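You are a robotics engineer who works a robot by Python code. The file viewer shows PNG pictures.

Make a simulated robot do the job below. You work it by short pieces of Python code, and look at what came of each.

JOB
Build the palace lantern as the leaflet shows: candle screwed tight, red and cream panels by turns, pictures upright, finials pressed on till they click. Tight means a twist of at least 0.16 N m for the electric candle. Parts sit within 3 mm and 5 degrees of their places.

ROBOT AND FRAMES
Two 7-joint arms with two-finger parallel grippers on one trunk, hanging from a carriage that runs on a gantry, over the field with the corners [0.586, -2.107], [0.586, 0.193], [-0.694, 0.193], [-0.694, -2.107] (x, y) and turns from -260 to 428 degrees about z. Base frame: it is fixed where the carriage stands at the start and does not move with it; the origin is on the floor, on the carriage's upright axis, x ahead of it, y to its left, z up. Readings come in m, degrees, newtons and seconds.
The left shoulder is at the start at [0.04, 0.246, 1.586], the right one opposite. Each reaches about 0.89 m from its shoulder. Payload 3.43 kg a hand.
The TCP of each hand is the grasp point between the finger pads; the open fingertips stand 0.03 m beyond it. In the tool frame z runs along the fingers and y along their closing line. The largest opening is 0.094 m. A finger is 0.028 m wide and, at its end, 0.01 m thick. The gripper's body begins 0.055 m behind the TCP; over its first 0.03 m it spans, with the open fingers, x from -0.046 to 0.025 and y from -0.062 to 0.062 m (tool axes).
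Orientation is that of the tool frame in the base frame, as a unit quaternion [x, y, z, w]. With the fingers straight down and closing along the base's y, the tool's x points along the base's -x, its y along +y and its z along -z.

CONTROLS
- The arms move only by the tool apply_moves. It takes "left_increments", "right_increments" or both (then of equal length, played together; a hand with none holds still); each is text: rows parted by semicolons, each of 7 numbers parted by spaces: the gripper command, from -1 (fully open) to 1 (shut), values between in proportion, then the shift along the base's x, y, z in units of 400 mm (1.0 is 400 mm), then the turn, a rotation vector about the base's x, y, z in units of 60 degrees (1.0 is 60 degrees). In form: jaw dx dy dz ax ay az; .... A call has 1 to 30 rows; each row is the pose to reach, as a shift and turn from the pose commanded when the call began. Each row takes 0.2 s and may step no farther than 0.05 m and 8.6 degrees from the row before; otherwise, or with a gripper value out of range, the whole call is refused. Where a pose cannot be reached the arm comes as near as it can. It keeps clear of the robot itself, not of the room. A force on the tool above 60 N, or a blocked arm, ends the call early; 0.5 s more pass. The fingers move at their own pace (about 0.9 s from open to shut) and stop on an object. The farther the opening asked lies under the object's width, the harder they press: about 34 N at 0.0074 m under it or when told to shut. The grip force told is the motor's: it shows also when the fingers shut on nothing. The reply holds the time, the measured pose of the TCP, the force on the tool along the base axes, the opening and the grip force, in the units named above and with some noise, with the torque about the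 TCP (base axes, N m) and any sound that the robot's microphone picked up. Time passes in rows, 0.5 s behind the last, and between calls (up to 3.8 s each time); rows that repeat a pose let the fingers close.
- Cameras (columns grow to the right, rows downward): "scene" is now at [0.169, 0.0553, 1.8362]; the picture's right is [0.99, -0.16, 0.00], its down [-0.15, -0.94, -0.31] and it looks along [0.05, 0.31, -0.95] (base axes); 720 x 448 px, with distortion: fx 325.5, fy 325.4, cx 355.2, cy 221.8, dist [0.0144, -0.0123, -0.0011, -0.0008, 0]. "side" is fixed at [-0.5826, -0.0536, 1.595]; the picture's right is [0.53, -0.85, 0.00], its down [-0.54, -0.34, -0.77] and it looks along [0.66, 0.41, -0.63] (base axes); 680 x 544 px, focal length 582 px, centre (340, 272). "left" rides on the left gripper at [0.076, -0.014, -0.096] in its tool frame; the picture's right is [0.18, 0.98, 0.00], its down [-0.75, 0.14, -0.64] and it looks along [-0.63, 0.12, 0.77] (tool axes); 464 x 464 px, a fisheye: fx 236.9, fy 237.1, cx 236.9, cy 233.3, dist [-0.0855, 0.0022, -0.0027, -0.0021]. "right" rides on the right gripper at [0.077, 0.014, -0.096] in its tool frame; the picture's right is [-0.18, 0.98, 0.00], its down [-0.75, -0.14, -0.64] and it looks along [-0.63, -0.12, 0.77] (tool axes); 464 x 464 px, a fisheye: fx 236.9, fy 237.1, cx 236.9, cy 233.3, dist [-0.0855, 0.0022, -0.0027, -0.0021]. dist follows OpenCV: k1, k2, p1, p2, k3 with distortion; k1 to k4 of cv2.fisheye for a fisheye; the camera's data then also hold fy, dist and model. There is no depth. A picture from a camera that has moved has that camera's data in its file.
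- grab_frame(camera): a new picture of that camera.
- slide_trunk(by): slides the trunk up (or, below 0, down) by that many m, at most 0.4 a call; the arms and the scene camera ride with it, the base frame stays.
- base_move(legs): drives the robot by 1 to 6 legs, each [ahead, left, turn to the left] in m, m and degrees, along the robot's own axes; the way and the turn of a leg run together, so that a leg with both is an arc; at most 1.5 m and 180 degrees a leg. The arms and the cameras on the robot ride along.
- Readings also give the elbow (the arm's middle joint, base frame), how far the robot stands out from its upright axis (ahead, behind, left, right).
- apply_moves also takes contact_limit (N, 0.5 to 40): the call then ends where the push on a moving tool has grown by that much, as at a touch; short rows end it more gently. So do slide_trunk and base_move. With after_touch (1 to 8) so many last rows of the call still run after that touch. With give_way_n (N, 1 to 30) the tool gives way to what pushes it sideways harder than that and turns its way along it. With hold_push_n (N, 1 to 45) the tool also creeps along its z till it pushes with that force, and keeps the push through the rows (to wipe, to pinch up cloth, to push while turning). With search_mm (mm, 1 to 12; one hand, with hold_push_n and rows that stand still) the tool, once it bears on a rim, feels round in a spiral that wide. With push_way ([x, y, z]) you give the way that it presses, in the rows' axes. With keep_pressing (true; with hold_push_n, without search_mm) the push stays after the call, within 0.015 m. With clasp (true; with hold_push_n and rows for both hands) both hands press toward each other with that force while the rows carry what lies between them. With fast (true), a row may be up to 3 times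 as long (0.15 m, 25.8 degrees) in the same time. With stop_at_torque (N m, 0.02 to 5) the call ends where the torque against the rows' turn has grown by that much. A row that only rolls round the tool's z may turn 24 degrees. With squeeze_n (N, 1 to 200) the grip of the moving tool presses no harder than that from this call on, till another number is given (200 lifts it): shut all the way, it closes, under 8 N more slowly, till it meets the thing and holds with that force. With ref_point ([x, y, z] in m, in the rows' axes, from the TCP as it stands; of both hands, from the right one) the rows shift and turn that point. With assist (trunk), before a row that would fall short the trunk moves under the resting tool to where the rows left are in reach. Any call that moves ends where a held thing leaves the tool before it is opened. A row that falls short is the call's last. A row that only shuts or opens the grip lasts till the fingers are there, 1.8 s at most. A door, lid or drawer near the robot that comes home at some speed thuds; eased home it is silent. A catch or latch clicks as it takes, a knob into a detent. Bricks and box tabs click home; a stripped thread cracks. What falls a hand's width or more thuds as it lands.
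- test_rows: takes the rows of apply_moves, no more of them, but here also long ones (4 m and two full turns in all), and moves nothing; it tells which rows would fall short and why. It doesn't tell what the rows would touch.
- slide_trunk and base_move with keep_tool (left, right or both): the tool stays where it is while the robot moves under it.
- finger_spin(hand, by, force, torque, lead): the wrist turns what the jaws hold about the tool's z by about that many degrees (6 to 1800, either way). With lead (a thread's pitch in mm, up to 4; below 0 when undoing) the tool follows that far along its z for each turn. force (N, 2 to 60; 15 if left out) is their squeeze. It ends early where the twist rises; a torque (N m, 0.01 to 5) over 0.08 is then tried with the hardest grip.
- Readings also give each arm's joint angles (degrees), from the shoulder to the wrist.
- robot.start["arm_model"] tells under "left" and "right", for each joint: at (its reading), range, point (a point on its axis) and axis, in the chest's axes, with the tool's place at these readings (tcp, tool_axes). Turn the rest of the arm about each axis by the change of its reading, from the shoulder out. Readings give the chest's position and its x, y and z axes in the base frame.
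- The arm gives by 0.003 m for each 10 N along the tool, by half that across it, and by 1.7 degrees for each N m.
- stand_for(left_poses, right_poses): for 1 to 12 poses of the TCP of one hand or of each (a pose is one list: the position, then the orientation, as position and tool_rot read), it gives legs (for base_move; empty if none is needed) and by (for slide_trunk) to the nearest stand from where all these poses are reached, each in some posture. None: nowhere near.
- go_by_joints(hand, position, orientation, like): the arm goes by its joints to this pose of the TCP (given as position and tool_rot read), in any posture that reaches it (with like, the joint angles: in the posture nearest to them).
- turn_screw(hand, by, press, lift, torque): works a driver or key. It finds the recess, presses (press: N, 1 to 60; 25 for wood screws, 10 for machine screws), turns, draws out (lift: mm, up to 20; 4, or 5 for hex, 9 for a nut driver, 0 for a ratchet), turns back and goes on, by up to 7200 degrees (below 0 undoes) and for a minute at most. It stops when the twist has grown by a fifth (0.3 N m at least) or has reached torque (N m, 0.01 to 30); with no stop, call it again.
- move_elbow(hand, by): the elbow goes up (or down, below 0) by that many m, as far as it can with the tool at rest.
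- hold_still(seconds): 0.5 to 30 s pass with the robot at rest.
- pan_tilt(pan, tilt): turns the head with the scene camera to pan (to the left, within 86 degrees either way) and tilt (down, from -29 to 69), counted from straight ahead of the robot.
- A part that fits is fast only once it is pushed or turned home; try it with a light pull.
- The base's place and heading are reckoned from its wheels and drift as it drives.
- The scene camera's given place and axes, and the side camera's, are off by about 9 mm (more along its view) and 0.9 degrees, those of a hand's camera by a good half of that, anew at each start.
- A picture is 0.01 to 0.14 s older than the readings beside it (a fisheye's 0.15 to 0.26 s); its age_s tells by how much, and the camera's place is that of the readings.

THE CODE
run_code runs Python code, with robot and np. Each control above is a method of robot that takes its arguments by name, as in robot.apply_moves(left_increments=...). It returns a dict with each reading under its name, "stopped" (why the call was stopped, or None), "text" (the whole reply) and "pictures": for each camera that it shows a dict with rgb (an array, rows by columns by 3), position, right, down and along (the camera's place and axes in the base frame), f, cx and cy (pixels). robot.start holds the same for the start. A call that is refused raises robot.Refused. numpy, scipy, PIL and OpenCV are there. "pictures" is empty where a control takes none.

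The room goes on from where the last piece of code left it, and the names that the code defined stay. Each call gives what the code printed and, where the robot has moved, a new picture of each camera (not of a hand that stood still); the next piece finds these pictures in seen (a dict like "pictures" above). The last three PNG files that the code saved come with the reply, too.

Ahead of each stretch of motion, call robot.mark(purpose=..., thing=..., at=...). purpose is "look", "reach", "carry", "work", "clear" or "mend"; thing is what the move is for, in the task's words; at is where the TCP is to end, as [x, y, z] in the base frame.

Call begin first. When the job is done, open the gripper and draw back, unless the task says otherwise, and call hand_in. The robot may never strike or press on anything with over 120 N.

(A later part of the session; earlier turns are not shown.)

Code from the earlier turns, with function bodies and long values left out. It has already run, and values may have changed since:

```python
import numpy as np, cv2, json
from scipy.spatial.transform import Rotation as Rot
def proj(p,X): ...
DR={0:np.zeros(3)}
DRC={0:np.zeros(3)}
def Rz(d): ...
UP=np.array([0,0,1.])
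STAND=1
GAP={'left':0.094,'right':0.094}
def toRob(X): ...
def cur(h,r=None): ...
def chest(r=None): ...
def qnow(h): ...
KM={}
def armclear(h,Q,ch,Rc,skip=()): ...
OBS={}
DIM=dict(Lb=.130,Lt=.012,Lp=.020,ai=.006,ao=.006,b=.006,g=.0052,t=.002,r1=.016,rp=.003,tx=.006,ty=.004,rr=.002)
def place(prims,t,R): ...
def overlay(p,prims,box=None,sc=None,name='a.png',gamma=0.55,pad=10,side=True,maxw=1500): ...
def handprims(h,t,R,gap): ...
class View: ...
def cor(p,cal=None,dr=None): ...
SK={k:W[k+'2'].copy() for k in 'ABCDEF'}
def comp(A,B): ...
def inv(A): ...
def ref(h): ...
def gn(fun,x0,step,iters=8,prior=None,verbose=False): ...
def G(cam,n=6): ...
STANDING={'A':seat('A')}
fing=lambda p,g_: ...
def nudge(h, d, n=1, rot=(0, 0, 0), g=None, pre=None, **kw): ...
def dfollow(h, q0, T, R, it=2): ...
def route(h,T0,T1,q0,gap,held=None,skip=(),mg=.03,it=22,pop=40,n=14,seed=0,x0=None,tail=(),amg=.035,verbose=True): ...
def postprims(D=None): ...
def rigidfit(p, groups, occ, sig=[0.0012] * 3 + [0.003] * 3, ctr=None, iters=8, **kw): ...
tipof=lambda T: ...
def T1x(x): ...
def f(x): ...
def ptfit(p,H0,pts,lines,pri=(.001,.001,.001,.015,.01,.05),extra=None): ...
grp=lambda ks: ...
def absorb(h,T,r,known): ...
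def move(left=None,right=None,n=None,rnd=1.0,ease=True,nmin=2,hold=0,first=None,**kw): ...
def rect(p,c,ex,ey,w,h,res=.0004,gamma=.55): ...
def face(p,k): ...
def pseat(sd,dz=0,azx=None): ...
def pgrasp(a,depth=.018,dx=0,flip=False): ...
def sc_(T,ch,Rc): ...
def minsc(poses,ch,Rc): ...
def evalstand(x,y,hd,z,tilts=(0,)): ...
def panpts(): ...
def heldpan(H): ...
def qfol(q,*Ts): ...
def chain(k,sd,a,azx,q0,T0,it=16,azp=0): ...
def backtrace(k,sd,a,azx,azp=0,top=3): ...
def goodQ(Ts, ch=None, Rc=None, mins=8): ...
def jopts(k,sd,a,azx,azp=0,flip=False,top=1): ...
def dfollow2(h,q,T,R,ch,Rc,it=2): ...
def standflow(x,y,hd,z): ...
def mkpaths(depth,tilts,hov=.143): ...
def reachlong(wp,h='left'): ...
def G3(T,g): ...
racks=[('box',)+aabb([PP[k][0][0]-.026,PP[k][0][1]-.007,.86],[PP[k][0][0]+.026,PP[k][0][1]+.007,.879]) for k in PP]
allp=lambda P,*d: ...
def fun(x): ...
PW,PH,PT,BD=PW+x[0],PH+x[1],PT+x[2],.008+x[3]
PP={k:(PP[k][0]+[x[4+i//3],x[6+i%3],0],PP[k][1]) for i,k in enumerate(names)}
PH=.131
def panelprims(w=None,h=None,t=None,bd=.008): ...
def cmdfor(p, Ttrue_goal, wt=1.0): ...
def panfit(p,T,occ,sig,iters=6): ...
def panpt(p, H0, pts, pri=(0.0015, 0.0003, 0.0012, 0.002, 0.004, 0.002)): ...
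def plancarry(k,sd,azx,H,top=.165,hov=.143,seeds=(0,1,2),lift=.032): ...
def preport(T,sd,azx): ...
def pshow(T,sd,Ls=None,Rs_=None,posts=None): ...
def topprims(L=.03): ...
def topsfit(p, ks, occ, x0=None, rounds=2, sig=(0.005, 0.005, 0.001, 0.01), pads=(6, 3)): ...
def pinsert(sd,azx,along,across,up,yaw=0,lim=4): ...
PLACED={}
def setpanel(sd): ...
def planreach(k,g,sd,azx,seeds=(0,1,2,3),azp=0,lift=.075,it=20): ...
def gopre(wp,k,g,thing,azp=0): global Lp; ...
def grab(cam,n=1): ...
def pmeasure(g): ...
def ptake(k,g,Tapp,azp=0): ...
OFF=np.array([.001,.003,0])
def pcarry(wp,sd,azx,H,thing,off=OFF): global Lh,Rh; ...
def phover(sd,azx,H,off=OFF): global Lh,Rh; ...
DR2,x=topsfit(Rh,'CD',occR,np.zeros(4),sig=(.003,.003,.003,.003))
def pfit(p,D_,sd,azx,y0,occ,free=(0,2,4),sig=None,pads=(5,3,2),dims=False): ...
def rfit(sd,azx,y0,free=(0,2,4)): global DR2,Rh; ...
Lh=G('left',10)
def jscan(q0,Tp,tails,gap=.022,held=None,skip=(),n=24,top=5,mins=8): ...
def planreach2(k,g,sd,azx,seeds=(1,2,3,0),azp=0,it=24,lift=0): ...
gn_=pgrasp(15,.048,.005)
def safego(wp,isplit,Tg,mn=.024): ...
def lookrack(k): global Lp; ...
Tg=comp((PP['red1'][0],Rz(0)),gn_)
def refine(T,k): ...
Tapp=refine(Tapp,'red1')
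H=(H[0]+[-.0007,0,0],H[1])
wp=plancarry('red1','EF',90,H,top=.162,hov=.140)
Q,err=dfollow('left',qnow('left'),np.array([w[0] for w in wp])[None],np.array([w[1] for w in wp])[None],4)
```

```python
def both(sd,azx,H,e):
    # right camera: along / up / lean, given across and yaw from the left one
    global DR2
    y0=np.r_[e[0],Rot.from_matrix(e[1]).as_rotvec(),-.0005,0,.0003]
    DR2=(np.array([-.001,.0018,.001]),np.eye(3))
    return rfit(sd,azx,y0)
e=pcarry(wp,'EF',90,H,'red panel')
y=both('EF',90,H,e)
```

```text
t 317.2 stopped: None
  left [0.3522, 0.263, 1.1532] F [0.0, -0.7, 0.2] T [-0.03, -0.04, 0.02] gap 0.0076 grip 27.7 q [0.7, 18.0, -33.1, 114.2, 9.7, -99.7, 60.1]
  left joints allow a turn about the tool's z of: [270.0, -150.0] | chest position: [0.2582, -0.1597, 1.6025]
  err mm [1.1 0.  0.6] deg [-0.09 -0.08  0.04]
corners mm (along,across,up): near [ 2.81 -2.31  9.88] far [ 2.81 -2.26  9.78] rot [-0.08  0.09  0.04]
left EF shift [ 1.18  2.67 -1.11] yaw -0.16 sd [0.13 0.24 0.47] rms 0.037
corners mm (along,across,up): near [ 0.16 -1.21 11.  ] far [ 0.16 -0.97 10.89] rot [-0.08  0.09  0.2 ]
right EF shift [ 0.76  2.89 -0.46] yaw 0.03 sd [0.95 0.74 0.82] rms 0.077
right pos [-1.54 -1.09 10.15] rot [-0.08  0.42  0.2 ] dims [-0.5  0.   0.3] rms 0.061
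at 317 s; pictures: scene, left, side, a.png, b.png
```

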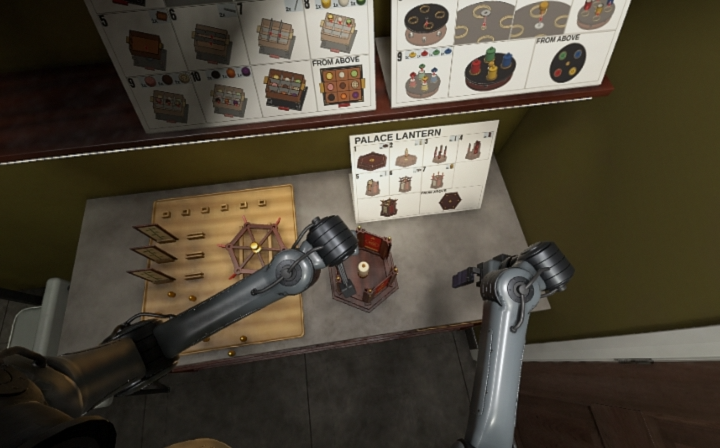

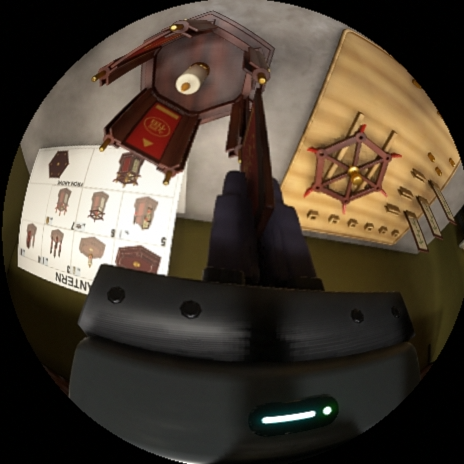

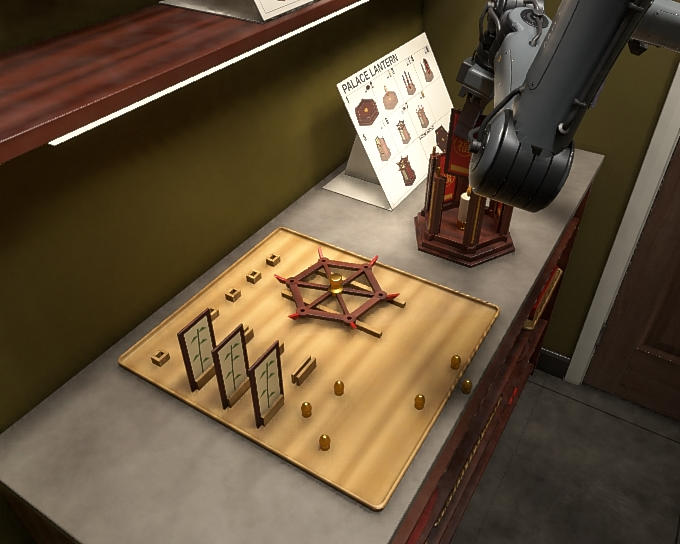

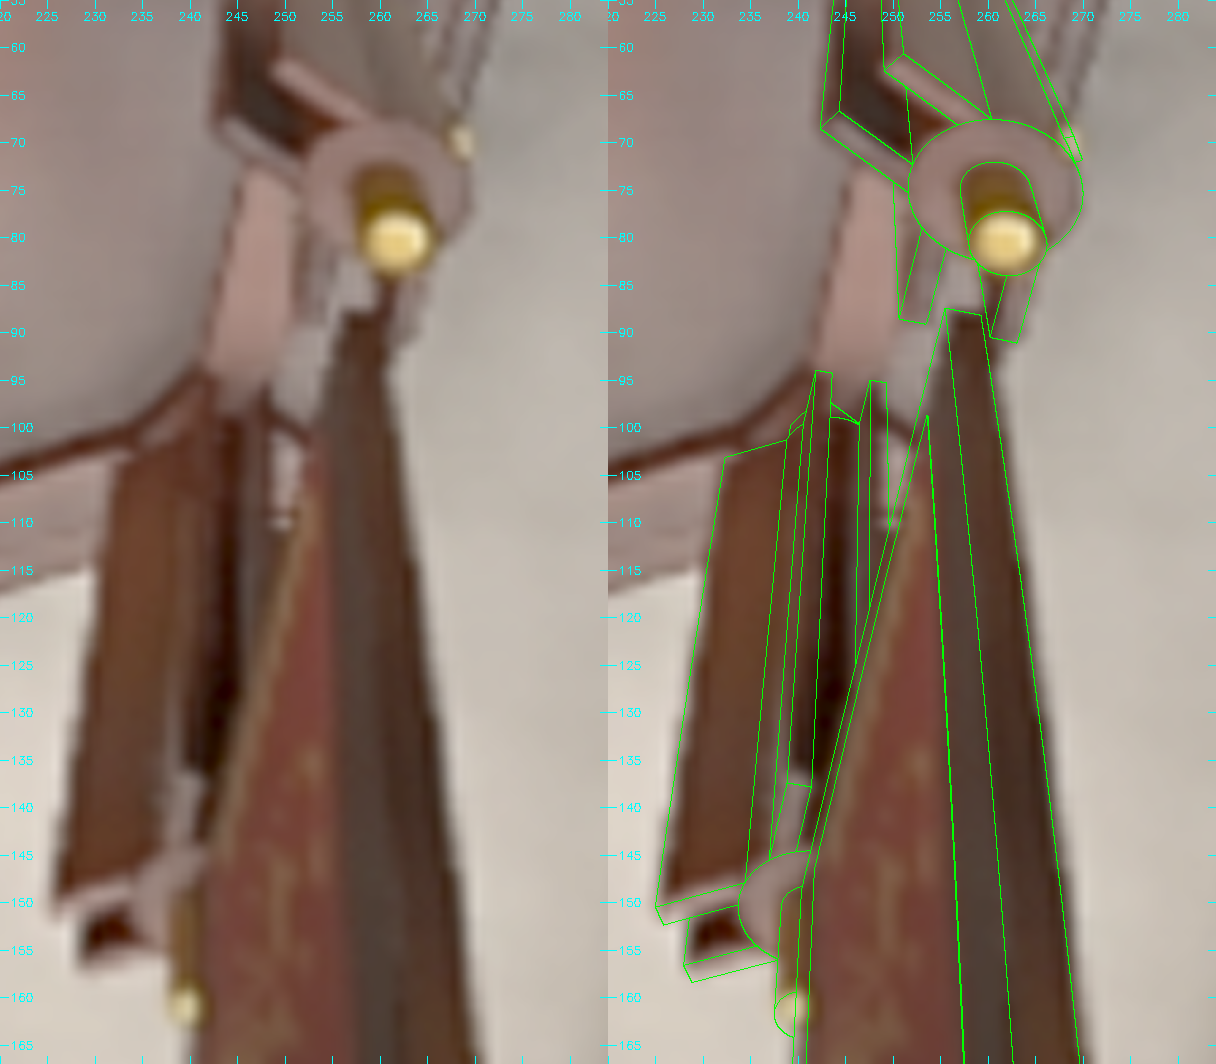

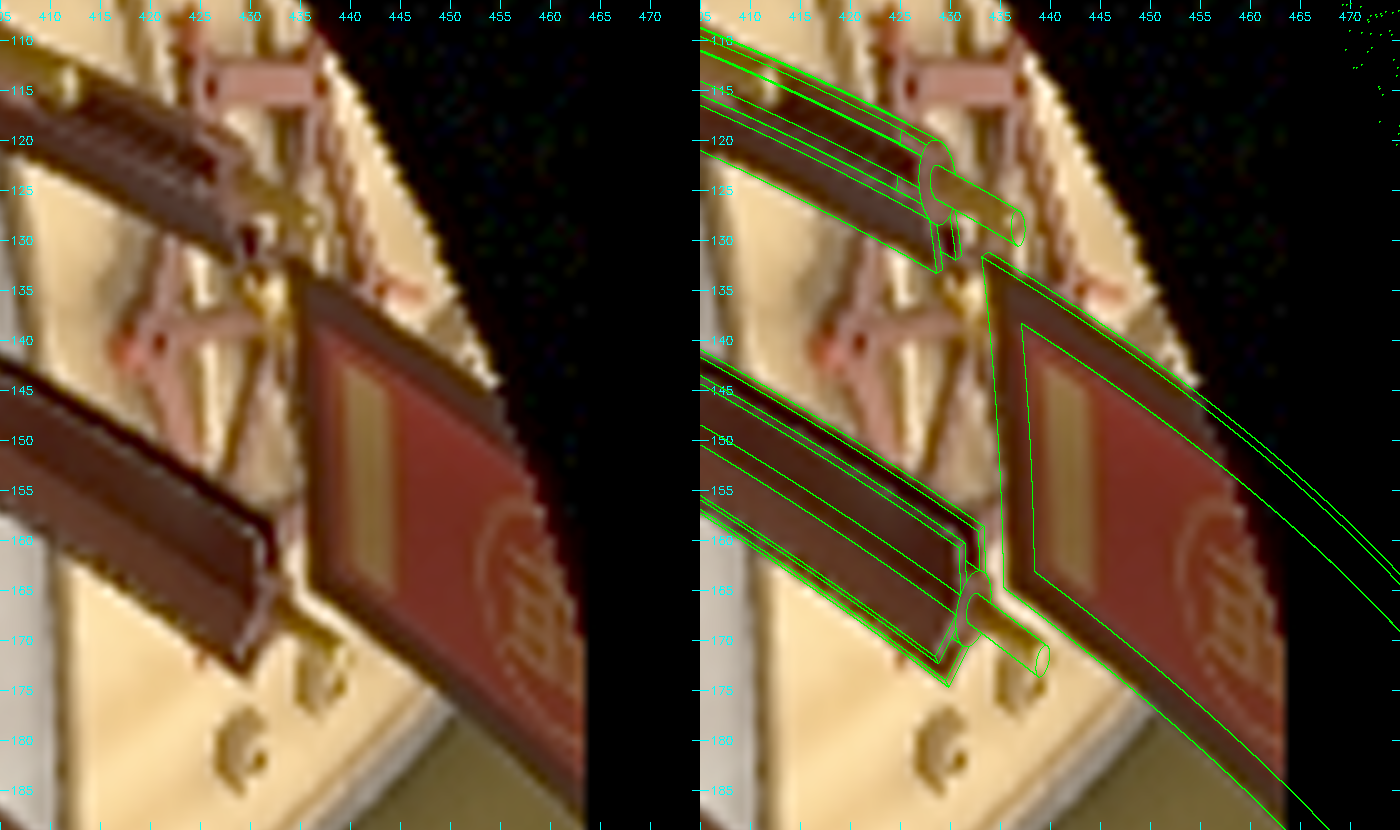

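```python
def pclose(sd,azx,along,across,up,yaw,lean=0,to=3.5):
    Rs_=pseat(sd,0,azx)[1]; d=Rs_@np.array([-along-112*np.radians(lean),-across,-(up-to)])/1000
    nudge('left',d,2,rot=Rs_@np.array([0,-lean,-yaw]))
robot.mark(purpose='work',thing='red panel',at=[float(v) for v in toRob(comp(pseat('EF',0,90),inv(H))[0])])
pclose('EF',90,-0.5,-1.1,10.8,0.2)
e=phover('EF',90,H); y=both('EF',90,H,e)
```

```text
t 317.8 stopped: None
  left [0.3499, 0.2635, 1.146] F [0.7, -0.1, 0.0] T [0.02, -0.01, 0.0] gap 0.0076 grip 27.7 q [0.1, 18.1, -33.0, 113.5, 9.8, -98.4, 59.9]
  left joints allow a turn about the tool's z of: [280.0, -150.0] | chest position: [0.2581, -0.1598, 1.6025]
  moved mm [-2.3  0.5 -7.2]
corners mm (along,across,up): near [ 3.33 -0.01  2.68] far [3.33 0.03 2.58] rot [-0.08  0.09  0.04]
left EF shift [-0.24  3.14 -1.29] yaw -0.18 sd [0.12 0.23 0.48] rms 0.037
corners mm (along,across,up): near [ 0.19 -0.34  3.97] far [ 0.19 -0.09  3.87] rot [-0.08  0.09  0.22]
right EF shift [ 0.24  2.29 -0.69] yaw 0.0 sd [0.93 0.63 0.64] rms 0.069
right pos [-0.6  -0.21  4.57] rot [-0.08 -0.38  0.22] dims [-0.5  0.   0.3] rms 0.055
at 318 s; pictures: scene, left, side, a.png, b.png
```

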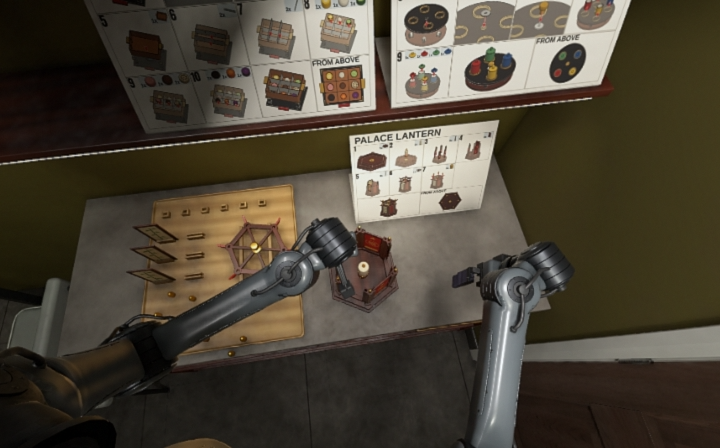

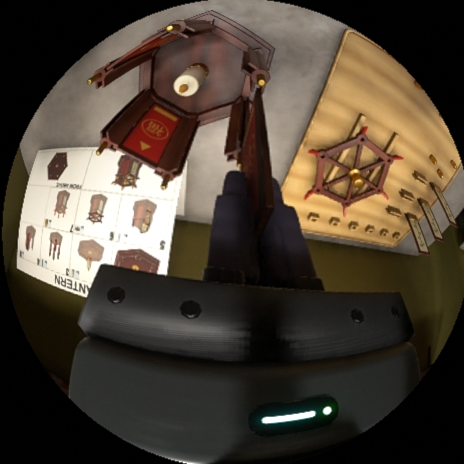

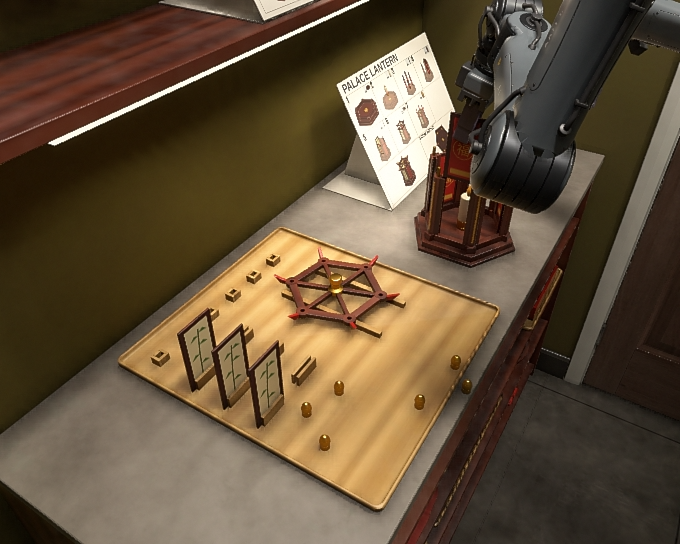

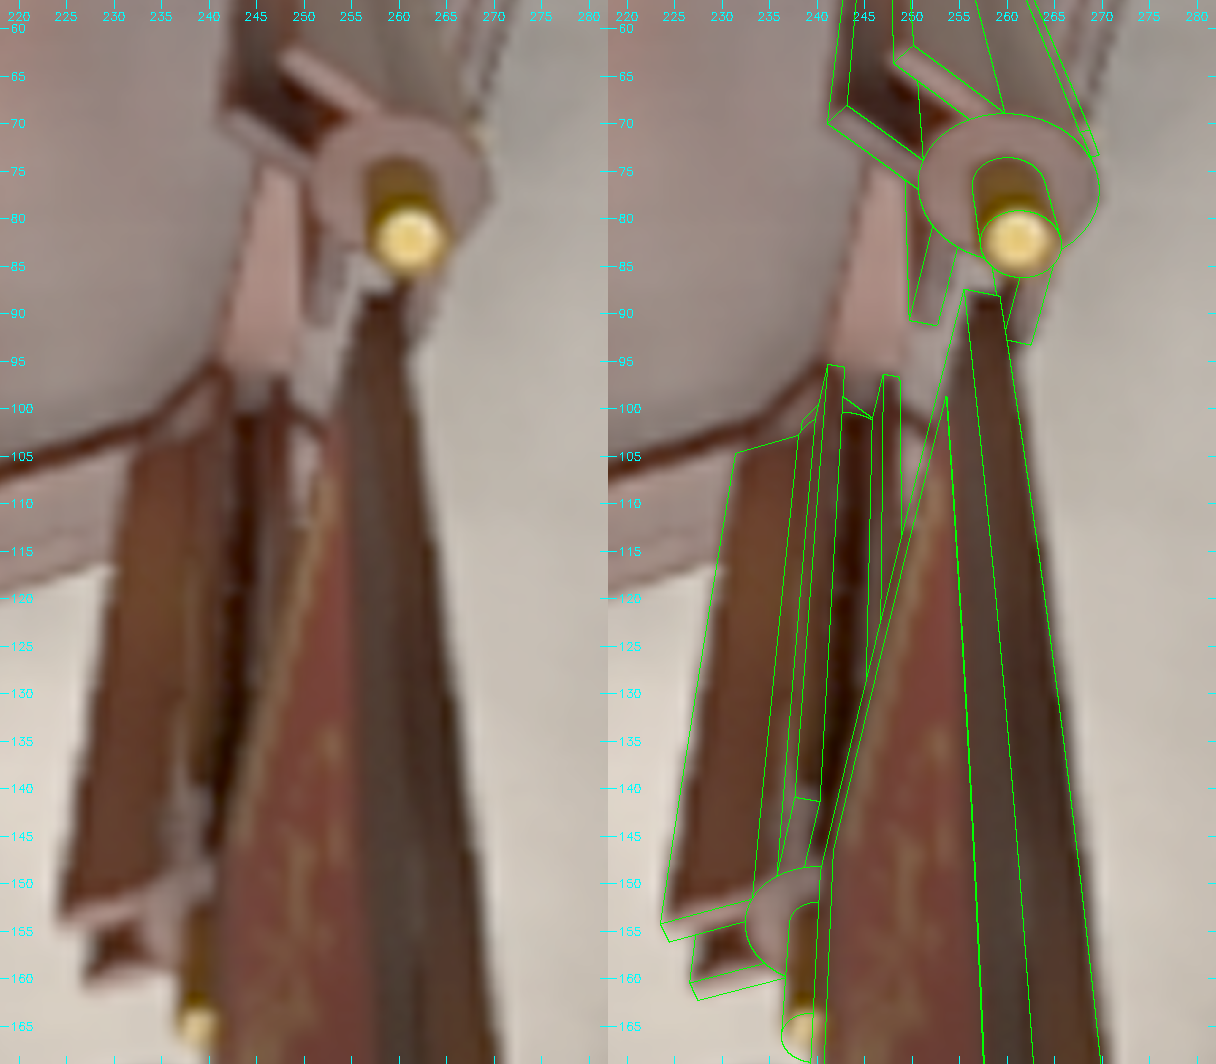

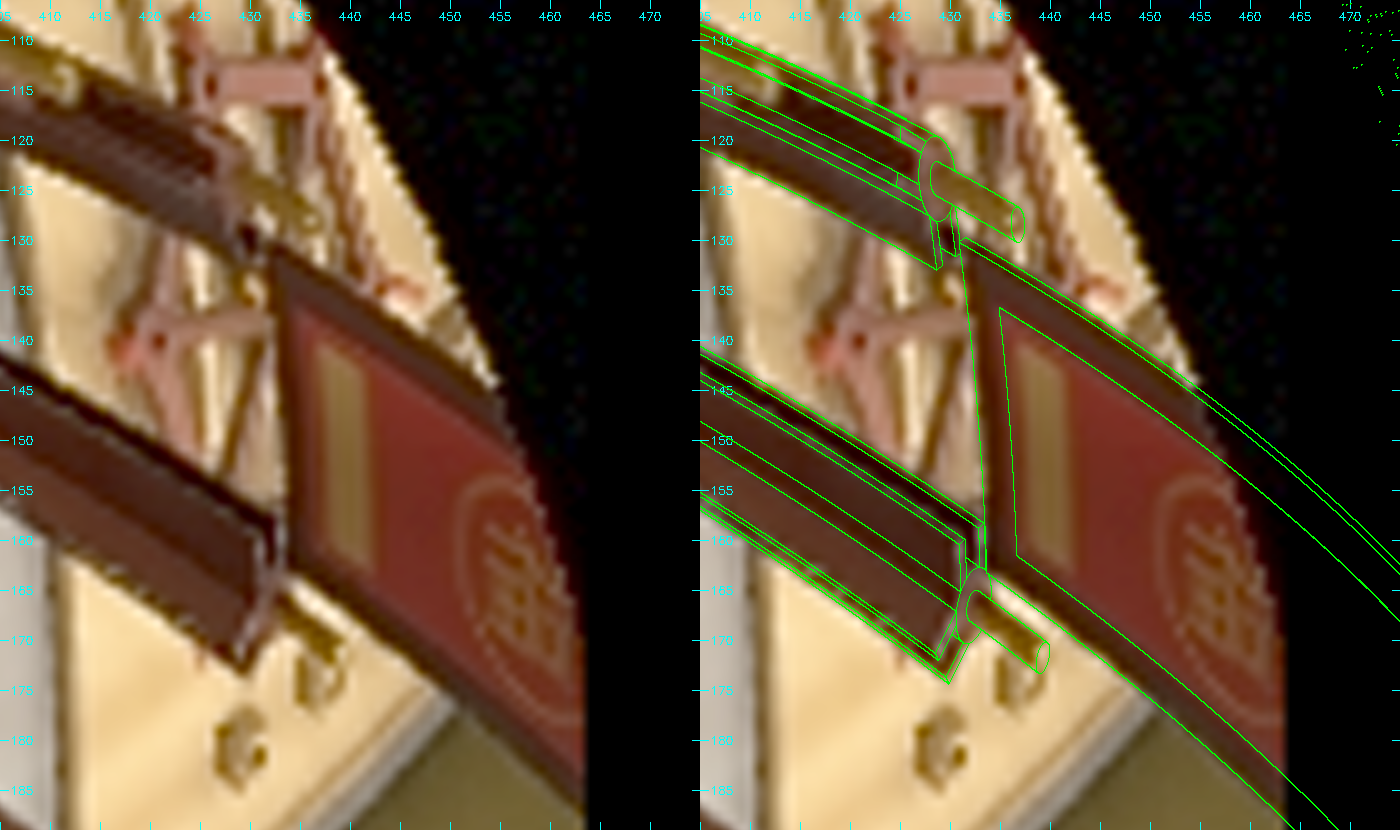

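```python
z0=cur('left')[0][2]
r=nudge('left',[0,0,-(DIM['Lb']+.010)],20,contact_limit=4)
print('travel',z0-cur('left')[0][2])
```

```text
t 318.8 stopped: stopped in row 2 (left hand): the force on the tool changed by as much as was asked; the commanded pose now lies on the row's line, as far along as the tool got
  left [0.3498, 0.2635, 1.1451] F [-0.1, 0.0, 0.7] T [-0.01, 0.0, 0.03] gap 0.0076 grip 27.4 q [0.1, 18.1, -33.0, 113.2, 9.8, -98.2, 60.0]
  left joints allow a turn about the tool's z of: [280.0, -150.0] | chest position: [0.2582, -0.1597, 1.6025]
  moved mm [-0.1  0.  -0.9]
travel 0.0008999999999999009
at 319 s; pictures: scene, side
```

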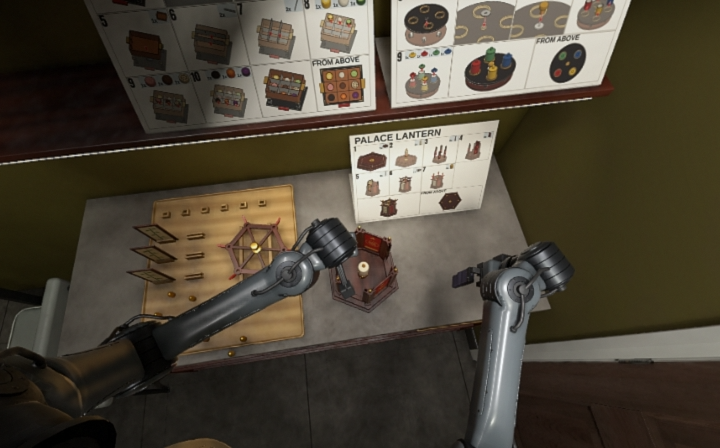

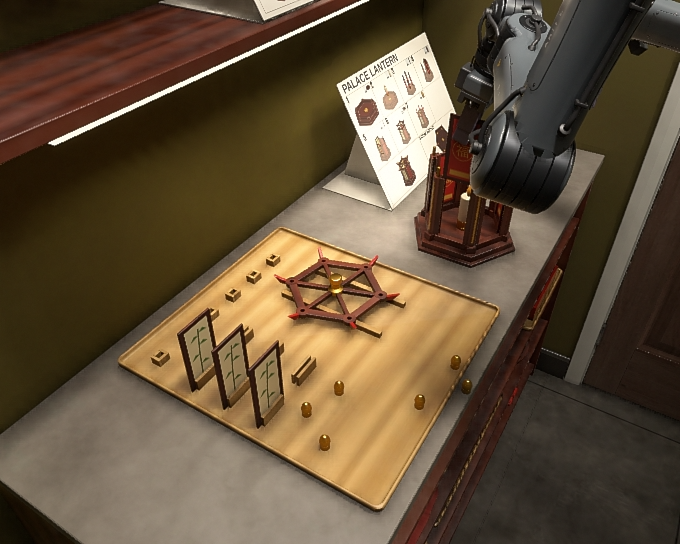

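```python
e=phover('EF',90,H); y=both('EF',90,H,e)
S_=G('side',10); uv=proj(cor(S_),[SK[k]+UP*DIM['Lb'] for k in 'EF']); c=uv.mean(0).astype(int); print(uv)
overlay(S_,place(panelprims(),*comp(cur('left'),H))+sum([place(postprims(),*STANDING[k]) for k in 'EF'],[]),name='c.png',box=(c[0]-32,c[1]-35,c[0]+32,c[1]+25),sc=12)
```

```text
corners mm (along,across,up): near [3.33 0.09 1.78] far [3.33 0.13 1.68] rot [-0.08  0.09  0.04]
left EF shift [0.   3.4  0.49] yaw -0.15 sd [0.12 0.24 0.49] rms 0.035
corners mm (along,across,up): near [-0.07  0.03  1.29] far [-0.07  0.24  1.19] rot [-0.08  0.09  0.19]
right EF shift [ 1.43  1.57 -0.18] yaw 0.01 sd [0.95 0.74 0.69] rms 0.066
right pos [-0.47  0.14  1.93] rot [-0.08  0.3   0.19] dims [-0.5  0.   0.3] rms 0.053
[[480.0666 187.6174]
 [437.8156 175.7782]]
at 319 s; pictures: a.png, b.png, c.png
```

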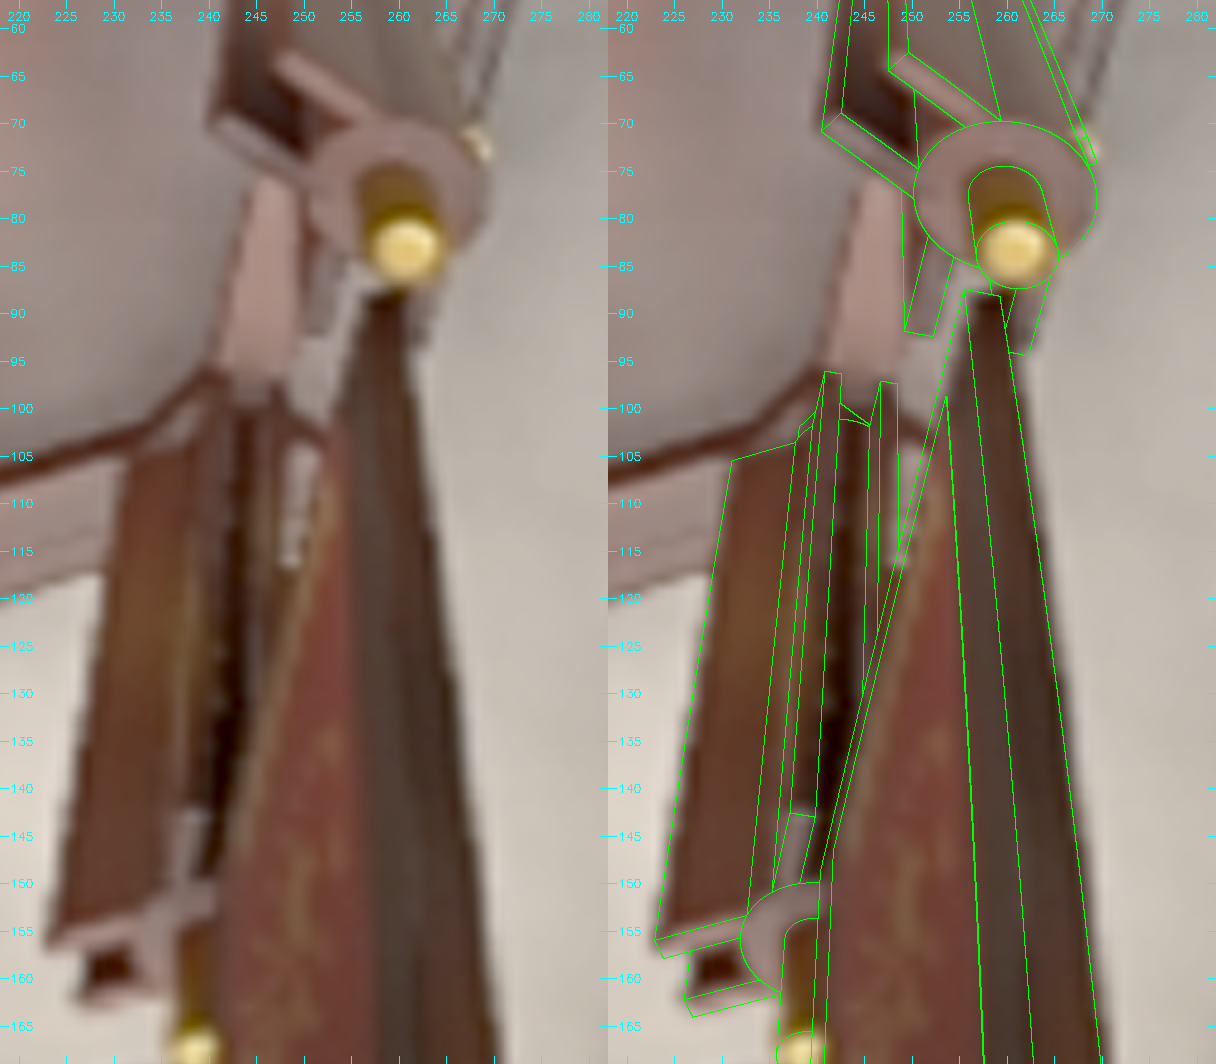

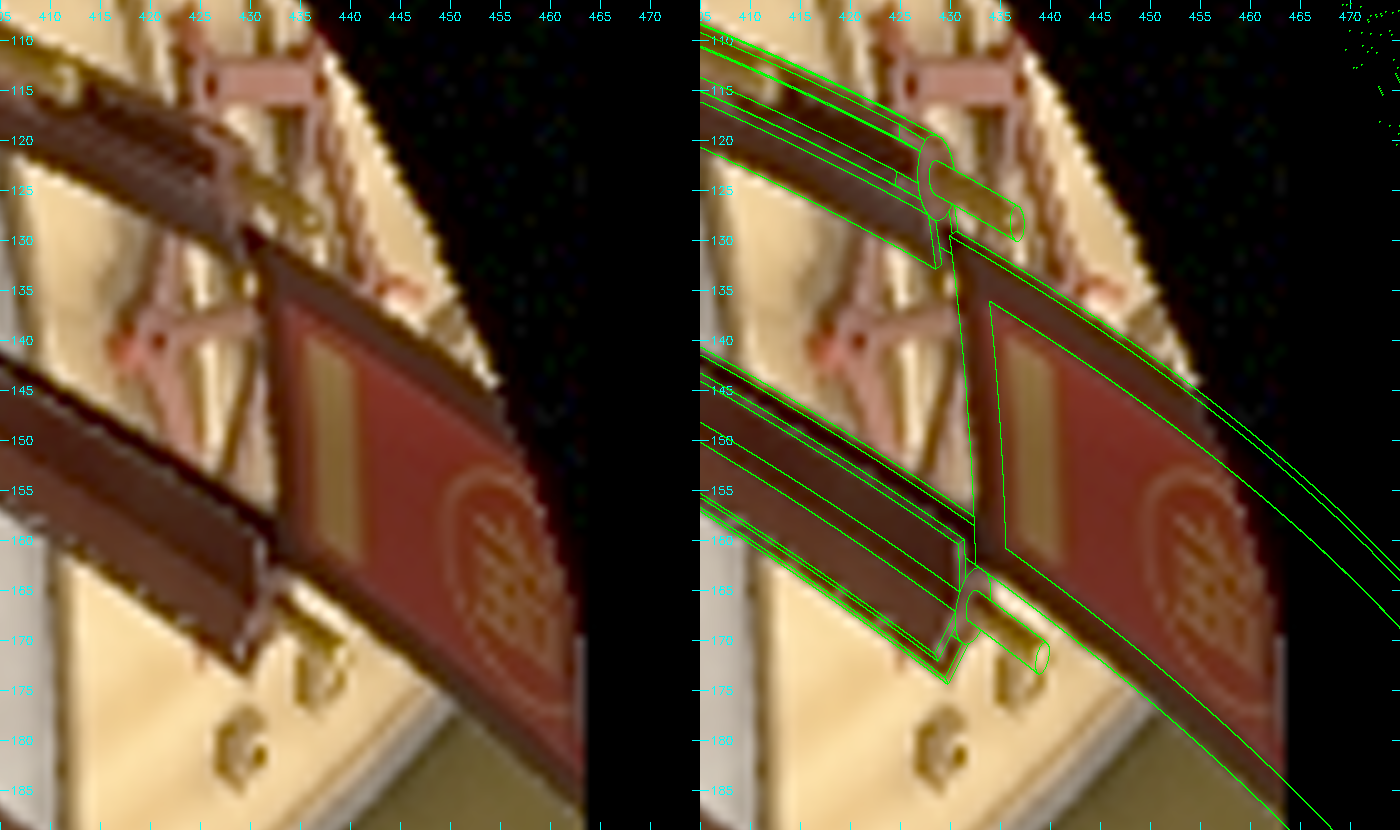

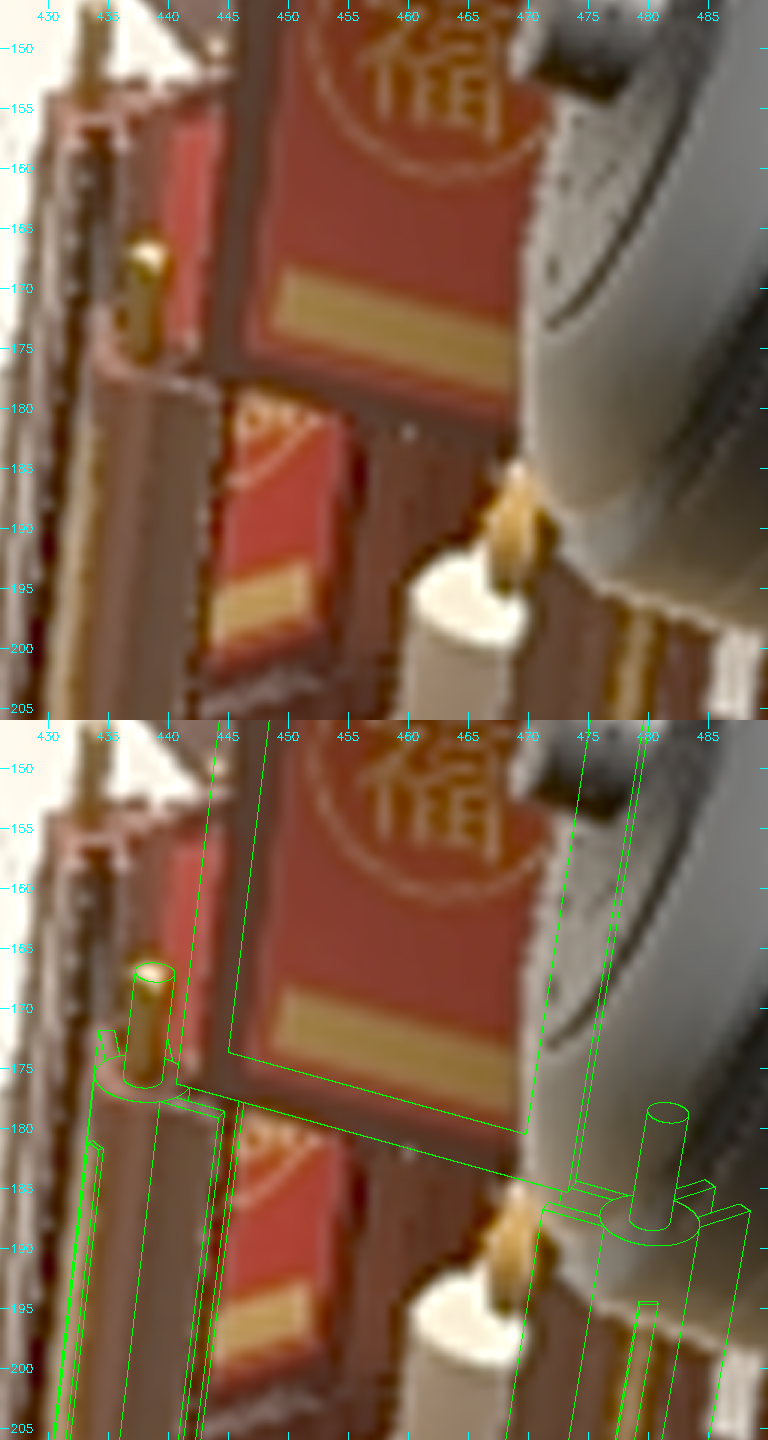

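```python
z0=cur('left')[0][2]; Rs_=pseat('EF',0,90)[1]
r=nudge('left',[0,0,-(DIM['Lb']+.008)],20,pre=Rs_@np.array([0.1,-1.1,0.8])/1000,contact_limit=4)
print('travel',z0-cur('left')[0][2])
```

```text
t 325.4 stopped: stopped in row 22 (left hand): the force on the tool changed by as much as was asked; the commanded pose now lies on the row's line, as far along as the tool got
  left [0.3511, 0.2638, 1.0132] F [-0.4, -0.8, 0.2] T [-0.02, 0.06, 0.02] gap 0.0076 grip 26.9 q [-0.9, 15.0, -35.1, 92.2, 10.7, -77.8, 60.7]
  left joints allow a turn about the tool's z of: [360.0, -120.0] | chest position: [0.2582, -0.1597, 1.6025]
  moved mm [   1.3    0.3 -131.9]
travel 0.1318999999999999
at 325 s; pictures: scene, left, side
```

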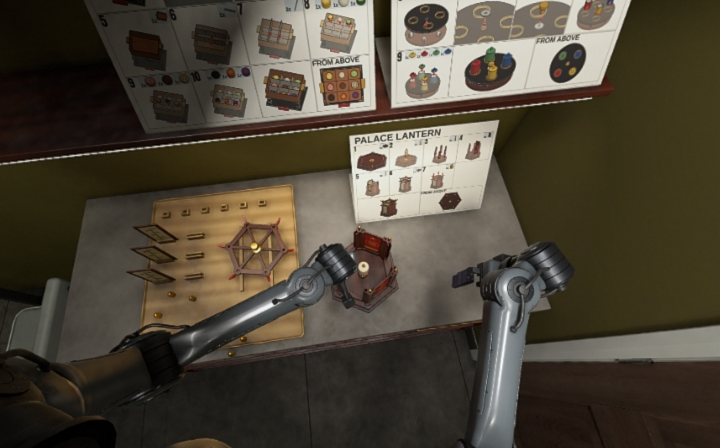

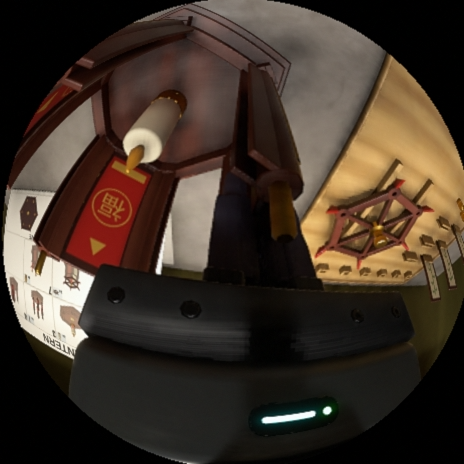

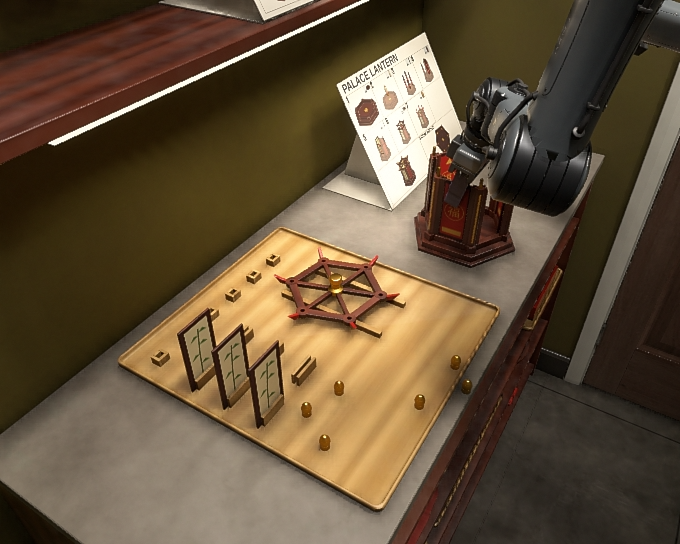

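```python
setpanel('EF')
for k in 'ABCDEF': print(k,((STANDING[k][0]-SK[k])*1000).round(2),np.degrees(Rot.from_matrix(STANDING[k][1]).as_rotvec()).round(2))
def corners(p,sd,azx,H,Tt=None,name='a.png'):
    Tt=Tt or cur('left'); T=comp(Tt,H); hp=handprims('left',*Tt,.004); oth=sum([place(panelprims(),*PLACED[s]) for s in PLACED if s!=sd],[])
    D_,x=topsfit(p,sd,place(panelprims(),*T)+hp+oth,np.r_[OFF,0],sig=(.005,.005,.0007,.01))
    S0=comp(D_,pseat(sd,DIM['Lb'],azx)); ks=sorted(sd,key=lambda k:(SK[k]-S0[0])@S0[1][:,0]); out=[]; pr=[]
    for k,s in zip(ks,(-1,1)):
        P0=comp(D_,STANDING[k]); u=proj(cor(p),P0[0]+P0[1][:,2]*(DIM['Lb']+.004))[0]; rad=22*.2/np.linalg.norm(cor(p)['position']-SK[k]-UP*.13)
        tf=lambda y:(P0[0]+S0[1]@np.r_[y[:2],0],P0[1]); y=np.zeros(2)
        v=View(p,place(postprims(),*P0),occ=place(panelprims(),*T)+hp+oth,pad=3,grow=2,keep=lambda U,V:(U-u[0])**2+(V-u[1])**2<rad**2)
        y,sd_,c_,rms=gn(lambda z:v.res(place(postprims(),*tf(z))),y,[.0003]*2,5,(np.zeros(2),np.array([.001,.001]))); P1=tf(y); pr+=place(postprims(),*P1)
        c=T[0]+T[1][:,0]*s*PW/2; u=proj(cor(p),c)[0]; tg=lambda z:(T[0]+T[1]@np.r_[z[:2],0],T[1]); z=np.zeros(2); pp=panelprims()[:1]
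        for pad in(3,2):
            v=View(p,place(pp,*tg(z)),occ=hp,pad=pad,grow=1,keep=lambda U,V:(U-u[0])**2+(V-u[1]+(0 if s<0 else 8))**2<(9 if s<0 else 12)**2)
            z,sz,c_,rms=gn(lambda w:v.res(place(pp,*tg(w))),z,[.0003]*2,5,(np.zeros(2),np.array([.001 if s<0 else 1e-5,.001])))
        c=tg(z)[0]+T[1][:,0]*s*PW/2; top=P1[0]+P1[1][:,2]*DIM['Lb']; d=S0[1].T@(c-top)
        if s<0: Tn=tg(z); dz0=z[0]
        else: d[0]+=dz0
        out.append(d); print(k,'post shift',(y*1000).round(2),'panel shift',(z*1000).round(2),'-> gap to core %.2f across %.2f up %.2f'%((-s*d[0]-DIM['rc'])*1000,d[1]*1000,d[2]*1000))
    out=np.array(out)*1000; al=(out[0,0]+out[1,0])/2; print('along %.2f across %.2f yaw %.2f up %.2f'%(al,out[:,1].mean(),np.degrees((out[1,1]-out[0,1])/65.7),out[:,2].mean()))
    uv=proj(cor(p),[SK[k]+UP*DIM['Lb'] for k in sd]); c=uv.mean(0).astype(int); overlay(p,place(panelprims(),*Tn)+pr,name=name,box=(c[0]-32,c[1]-56,c[0]+32,c[1]+56),sc=9.5)
    return out
print([k for k in Lh if k!='rgb'])
Tt_=(np.array([0.3498,0.2635,1.1451]),None)
cp=cor(Lh)
```

```text
A [-0.05 -0.32  0.07] [ 0.    0.   90.36]
B [-0.15 -0.36  0.07] [ 0.    0.   30.36]
C [0. 0. 0.] [  0.     0.   -29.59]
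D [0. 0. 0.] [  0.     0.   -89.59]
E [0. 0. 0.] [  -0.     -0.   -149.59]
F [0. 0. 0.] [  0.     0.   150.41]
['position', 'right', 'down', 'along', 'f', 'cx', 'cy', 'fy', 'dist', 'model', 'age_s', 'cam', 'stand', 'tcp', 'Rt', 'n']
at 325 s; pictures: none, as the robot has not moved
```

```python
d=DR[STAND]; c=DRC[STAND]; Z=Rz(np.degrees(d[2])); Tt_=(Z@(np.array(Lh['tcp'])-c)+c+np.array([d[0],d[1],0]),Z@np.array(Lh['Rt'])); print(Tt_[0],cur('left')[0])
o=corners(Lh,'EF',90,H,Tt_)
gn_=pgrasp(18,.048,.005)
wp=planreach('cream3',gn_,'BC',90,lift=.075)
```

```text
[0.3518 0.2648 1.1451] [0.3531 0.2651 1.0132]
left EF shift [0.   3.4  0.49] yaw -0.15 sd [0.12 0.24 0.49] rms 0.035
E post shift [-0.03  0.01] panel shift [-0.17  0.88] -> gap to core 1.85 across 0.89 up 1.29
F post shift [ 0.14 -0.04] panel shift [-0.    0.23] -> gap to core 2.45 across 0.51 up 1.19
along -0.30 across 0.70 yaw -0.33 up 1.24
len 0.54 turn 95 dj 136 hand +0.000 env 0.060 body 0.125 lim 17 j2 22 pen 0.00 qend [-25.  51.  13.  51. -61.   0. -22.]
len 0.72 turn 95 dj 164 hand -0.000 env 0.075 body 0.069 lim 13 j2 3 pen 0.00 qend [ 20.   3. -51.  68.   1. -76.  82.]
19 True True every row is in reach every row is in reach
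[(('tip', 'postF'), (0.0055, 0)), (('finger', 'postF'), (0.0148, 0)), (('tip', 'postE'), (0.0156, 0)), (('finger', 'postE'), (0.0156, 0))]
[[ 0.353  0.265  1.069]
 [ 0.353  0.265  1.088]
 [ 0.267  0.279  1.081]
 [ 0.199  0.295  1.077]
 [ 0.141  0.312  1.075]
 [ 0.09   0.327  1.074]
 [ 0.038  0.338  1.072]
 [-0.019  0.344  1.067]
 [-0.088  0.342  1.057]
 [-0.172  0.331  1.042]]
[[-19.  23. -16. 115.  -9. -73.  34.]
 [-30.  25.  11. 114. -43. -52.  20.]
 [-34.  34.  22. 107. -55. -35.  16.]
 [-38.  41.  29.  94. -62. -20.   8.]
 [-38.  52.  27.  67. -67.  -2. -14.]]
at 325 s; pictures: scene, side, a.png
```

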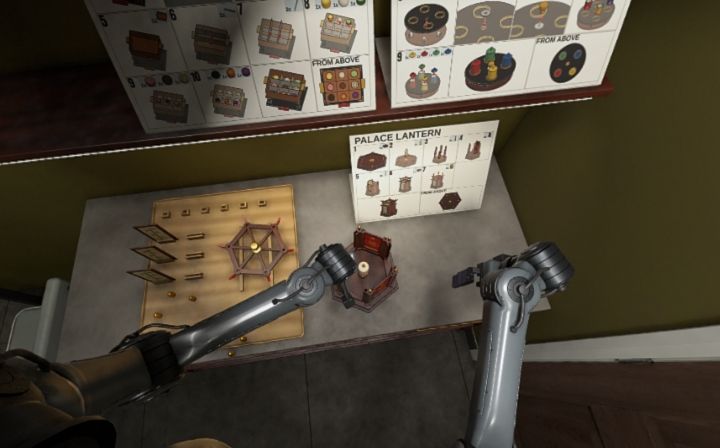

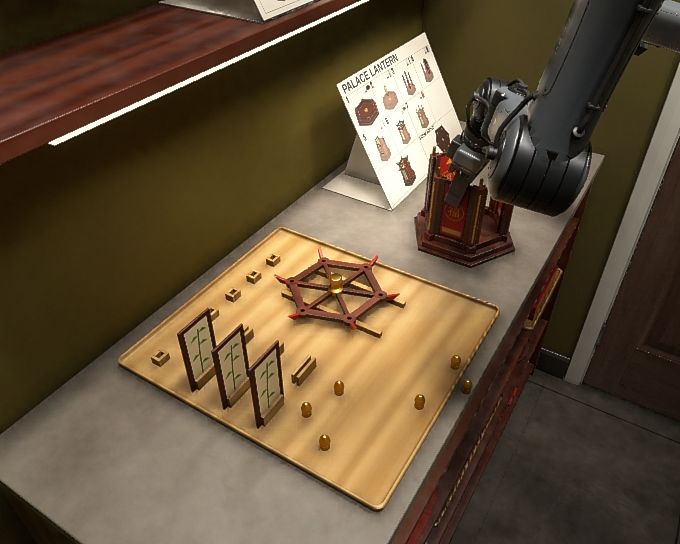

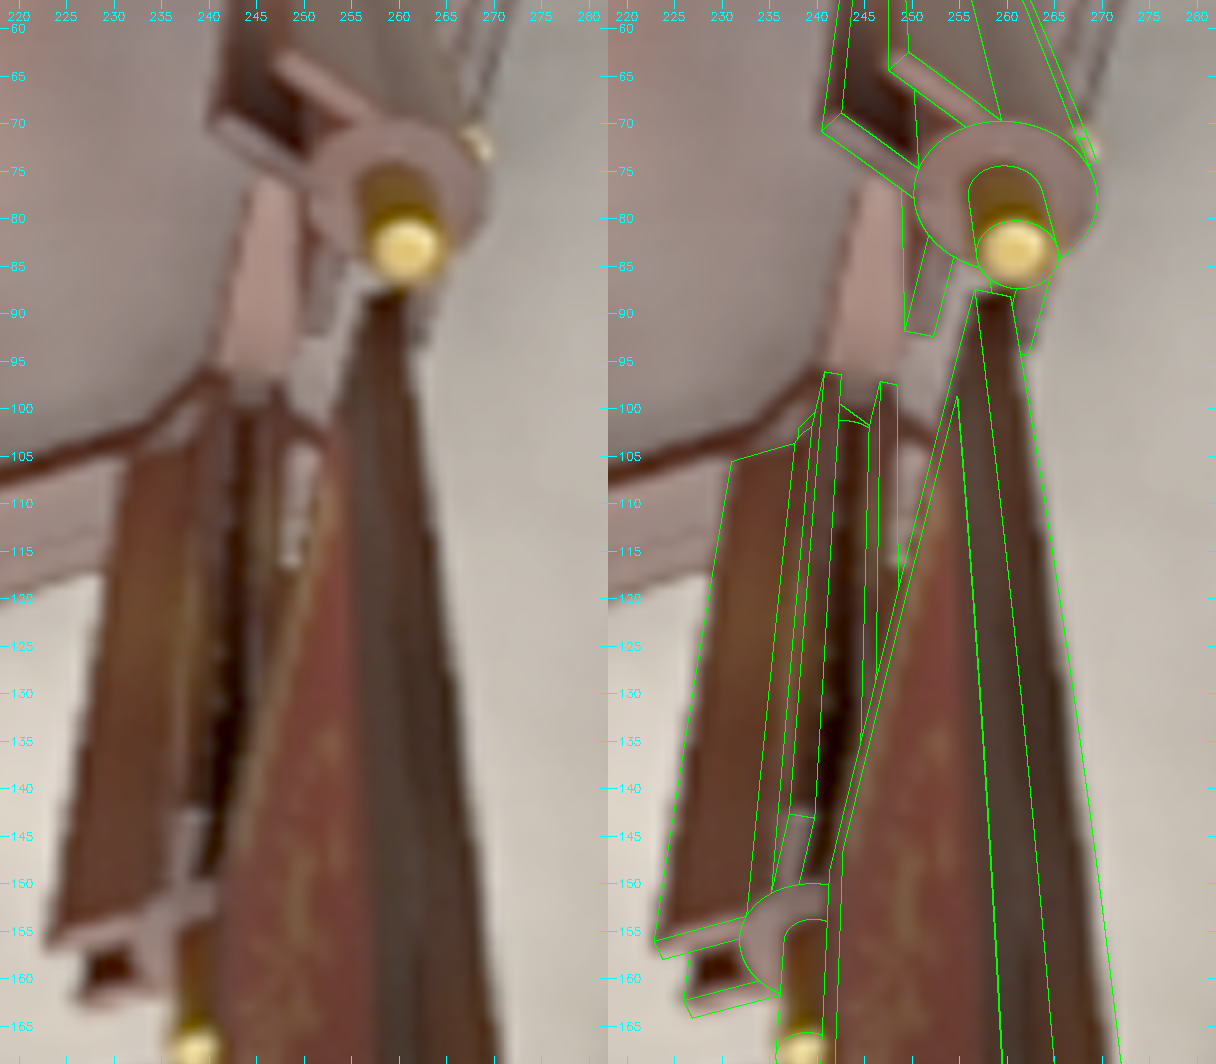

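```python
wp0=wp
t1,R1=ref('left'); Tl=(t1+UP*.075,R1); Tg=comp((PP['cream3'][0],Rz(0)),gn_); Tp=(Tg[0]+UP*.062,Tg[1]); ql=qfol(qnow('left'),(t1+UP*.04,R1),Tl)
for s in (1,2,3,4):
    rw,bx,Q=route('left',Tl,Tp,ql,.022,tail=[Tg],it=18,seed=s,mg=.025,amg=.03)
x0=np.zeros(12); x0[1]=.04; x0[4]=.06
rw,bx,Q=route('left',Tl,Tp,ql,.022,tail=[Tg],it=18,seed=0,mg=.025,amg=.03,x0=x0)
print(KM['left']['rg'])
```

```text
len 0.53 turn 93 dj 145 hand +0.000 env 0.060 body 0.119 lim 21 j2 24 pen 0.00 qend [-26.  53.   8.  52. -59.   4. -19.]
len 0.54 turn 100 dj 142 hand +0.000 env 0.071 body 0.119 lim 21 j2 28 pen 0.00 qend [ -7.  76. -62.  64. -12.  27.  26.]
len 0.55 turn 96 dj 132 hand -0.000 env 0.058 body 0.124 lim 16 j2 20 pen 0.01 qend [-25.  50.  15.  50. -63.  -1. -24.]
len 0.54 turn 94 dj 143 hand +0.000 env 0.060 body 0.115 lim 21 j2 20 pen 0.00 qend [-27.  55.   6.  53. -57.   6. -17.]
len 0.54 turn 94 dj 134 hand +0.000 env 0.060 body 0.120 lim 18 j2 20 pen 0.00 qend [-25.  52.  11.  51. -61.   2. -21.]
[[ -66.  170.]
 [ -23.  147.]
 [-147.  147.]
 [   2.  144.]
 [ -84.   84.]
 [-115.  115.]
 [-172.  172.]]
at 325 s; pictures: none, as the robot has not moved
```

```python
wp=wp0; GAP['left']=.018
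robot.mark(purpose='reach',thing='cream panel',at=[float(v) for v in toRob(Tg[0])])
move(wp,first=.018); Tapp=lookrack('cream3'); Tapp=refine(Tapp,'cream3'); overlay(Lp,place(panelprims(),*Tapp),name='a.png',box=(220,50,300,220),sc=6.5)
```

```text
t 330.1 stopped: None
  left [-0.172, 0.3279, 1.0413] F [-0.6, -0.9, 0.1] T [0.05, -0.04, -0.03] gap 0.0224 grip 0.0 q [-41.8, 56.0, 22.3, 68.5, -61.5, 3.7, -9.9]
  left joints allow a turn about the tool's z of: [200.0, -200.0] | chest position: [0.2582, -0.1598, 1.6028]
  err mm [ 2.5 -0.5 -0.3] deg [ 0.1  -0.3   0.03]
rigid [ 1.02  0.67 -1.33] [-0.08  0.    0.09] sd [0.14 0.07 0.17] rms 0.056
rigid [-0.09 -0.12  0.12] [-0.28 -0.05 -0.29] sd [0.3  0.09 0.34] rms 0.041
top middle apparent - model [ 0.9   0.74 -1.21]
rigid [0. 0. 0.] [0. 0. 0.] sd [0.3  0.09 0.35] rms 0.042
rigid [0. 0. 0.] [0. 0. 0.] sd [0.3  0.09 0.35] rms 0.042
top middle apparent - model [ 0.9   0.74 -1.21] [-0.35 -0.05 -0.2 ]
at 330 s; pictures: scene, left, side, a.png
```

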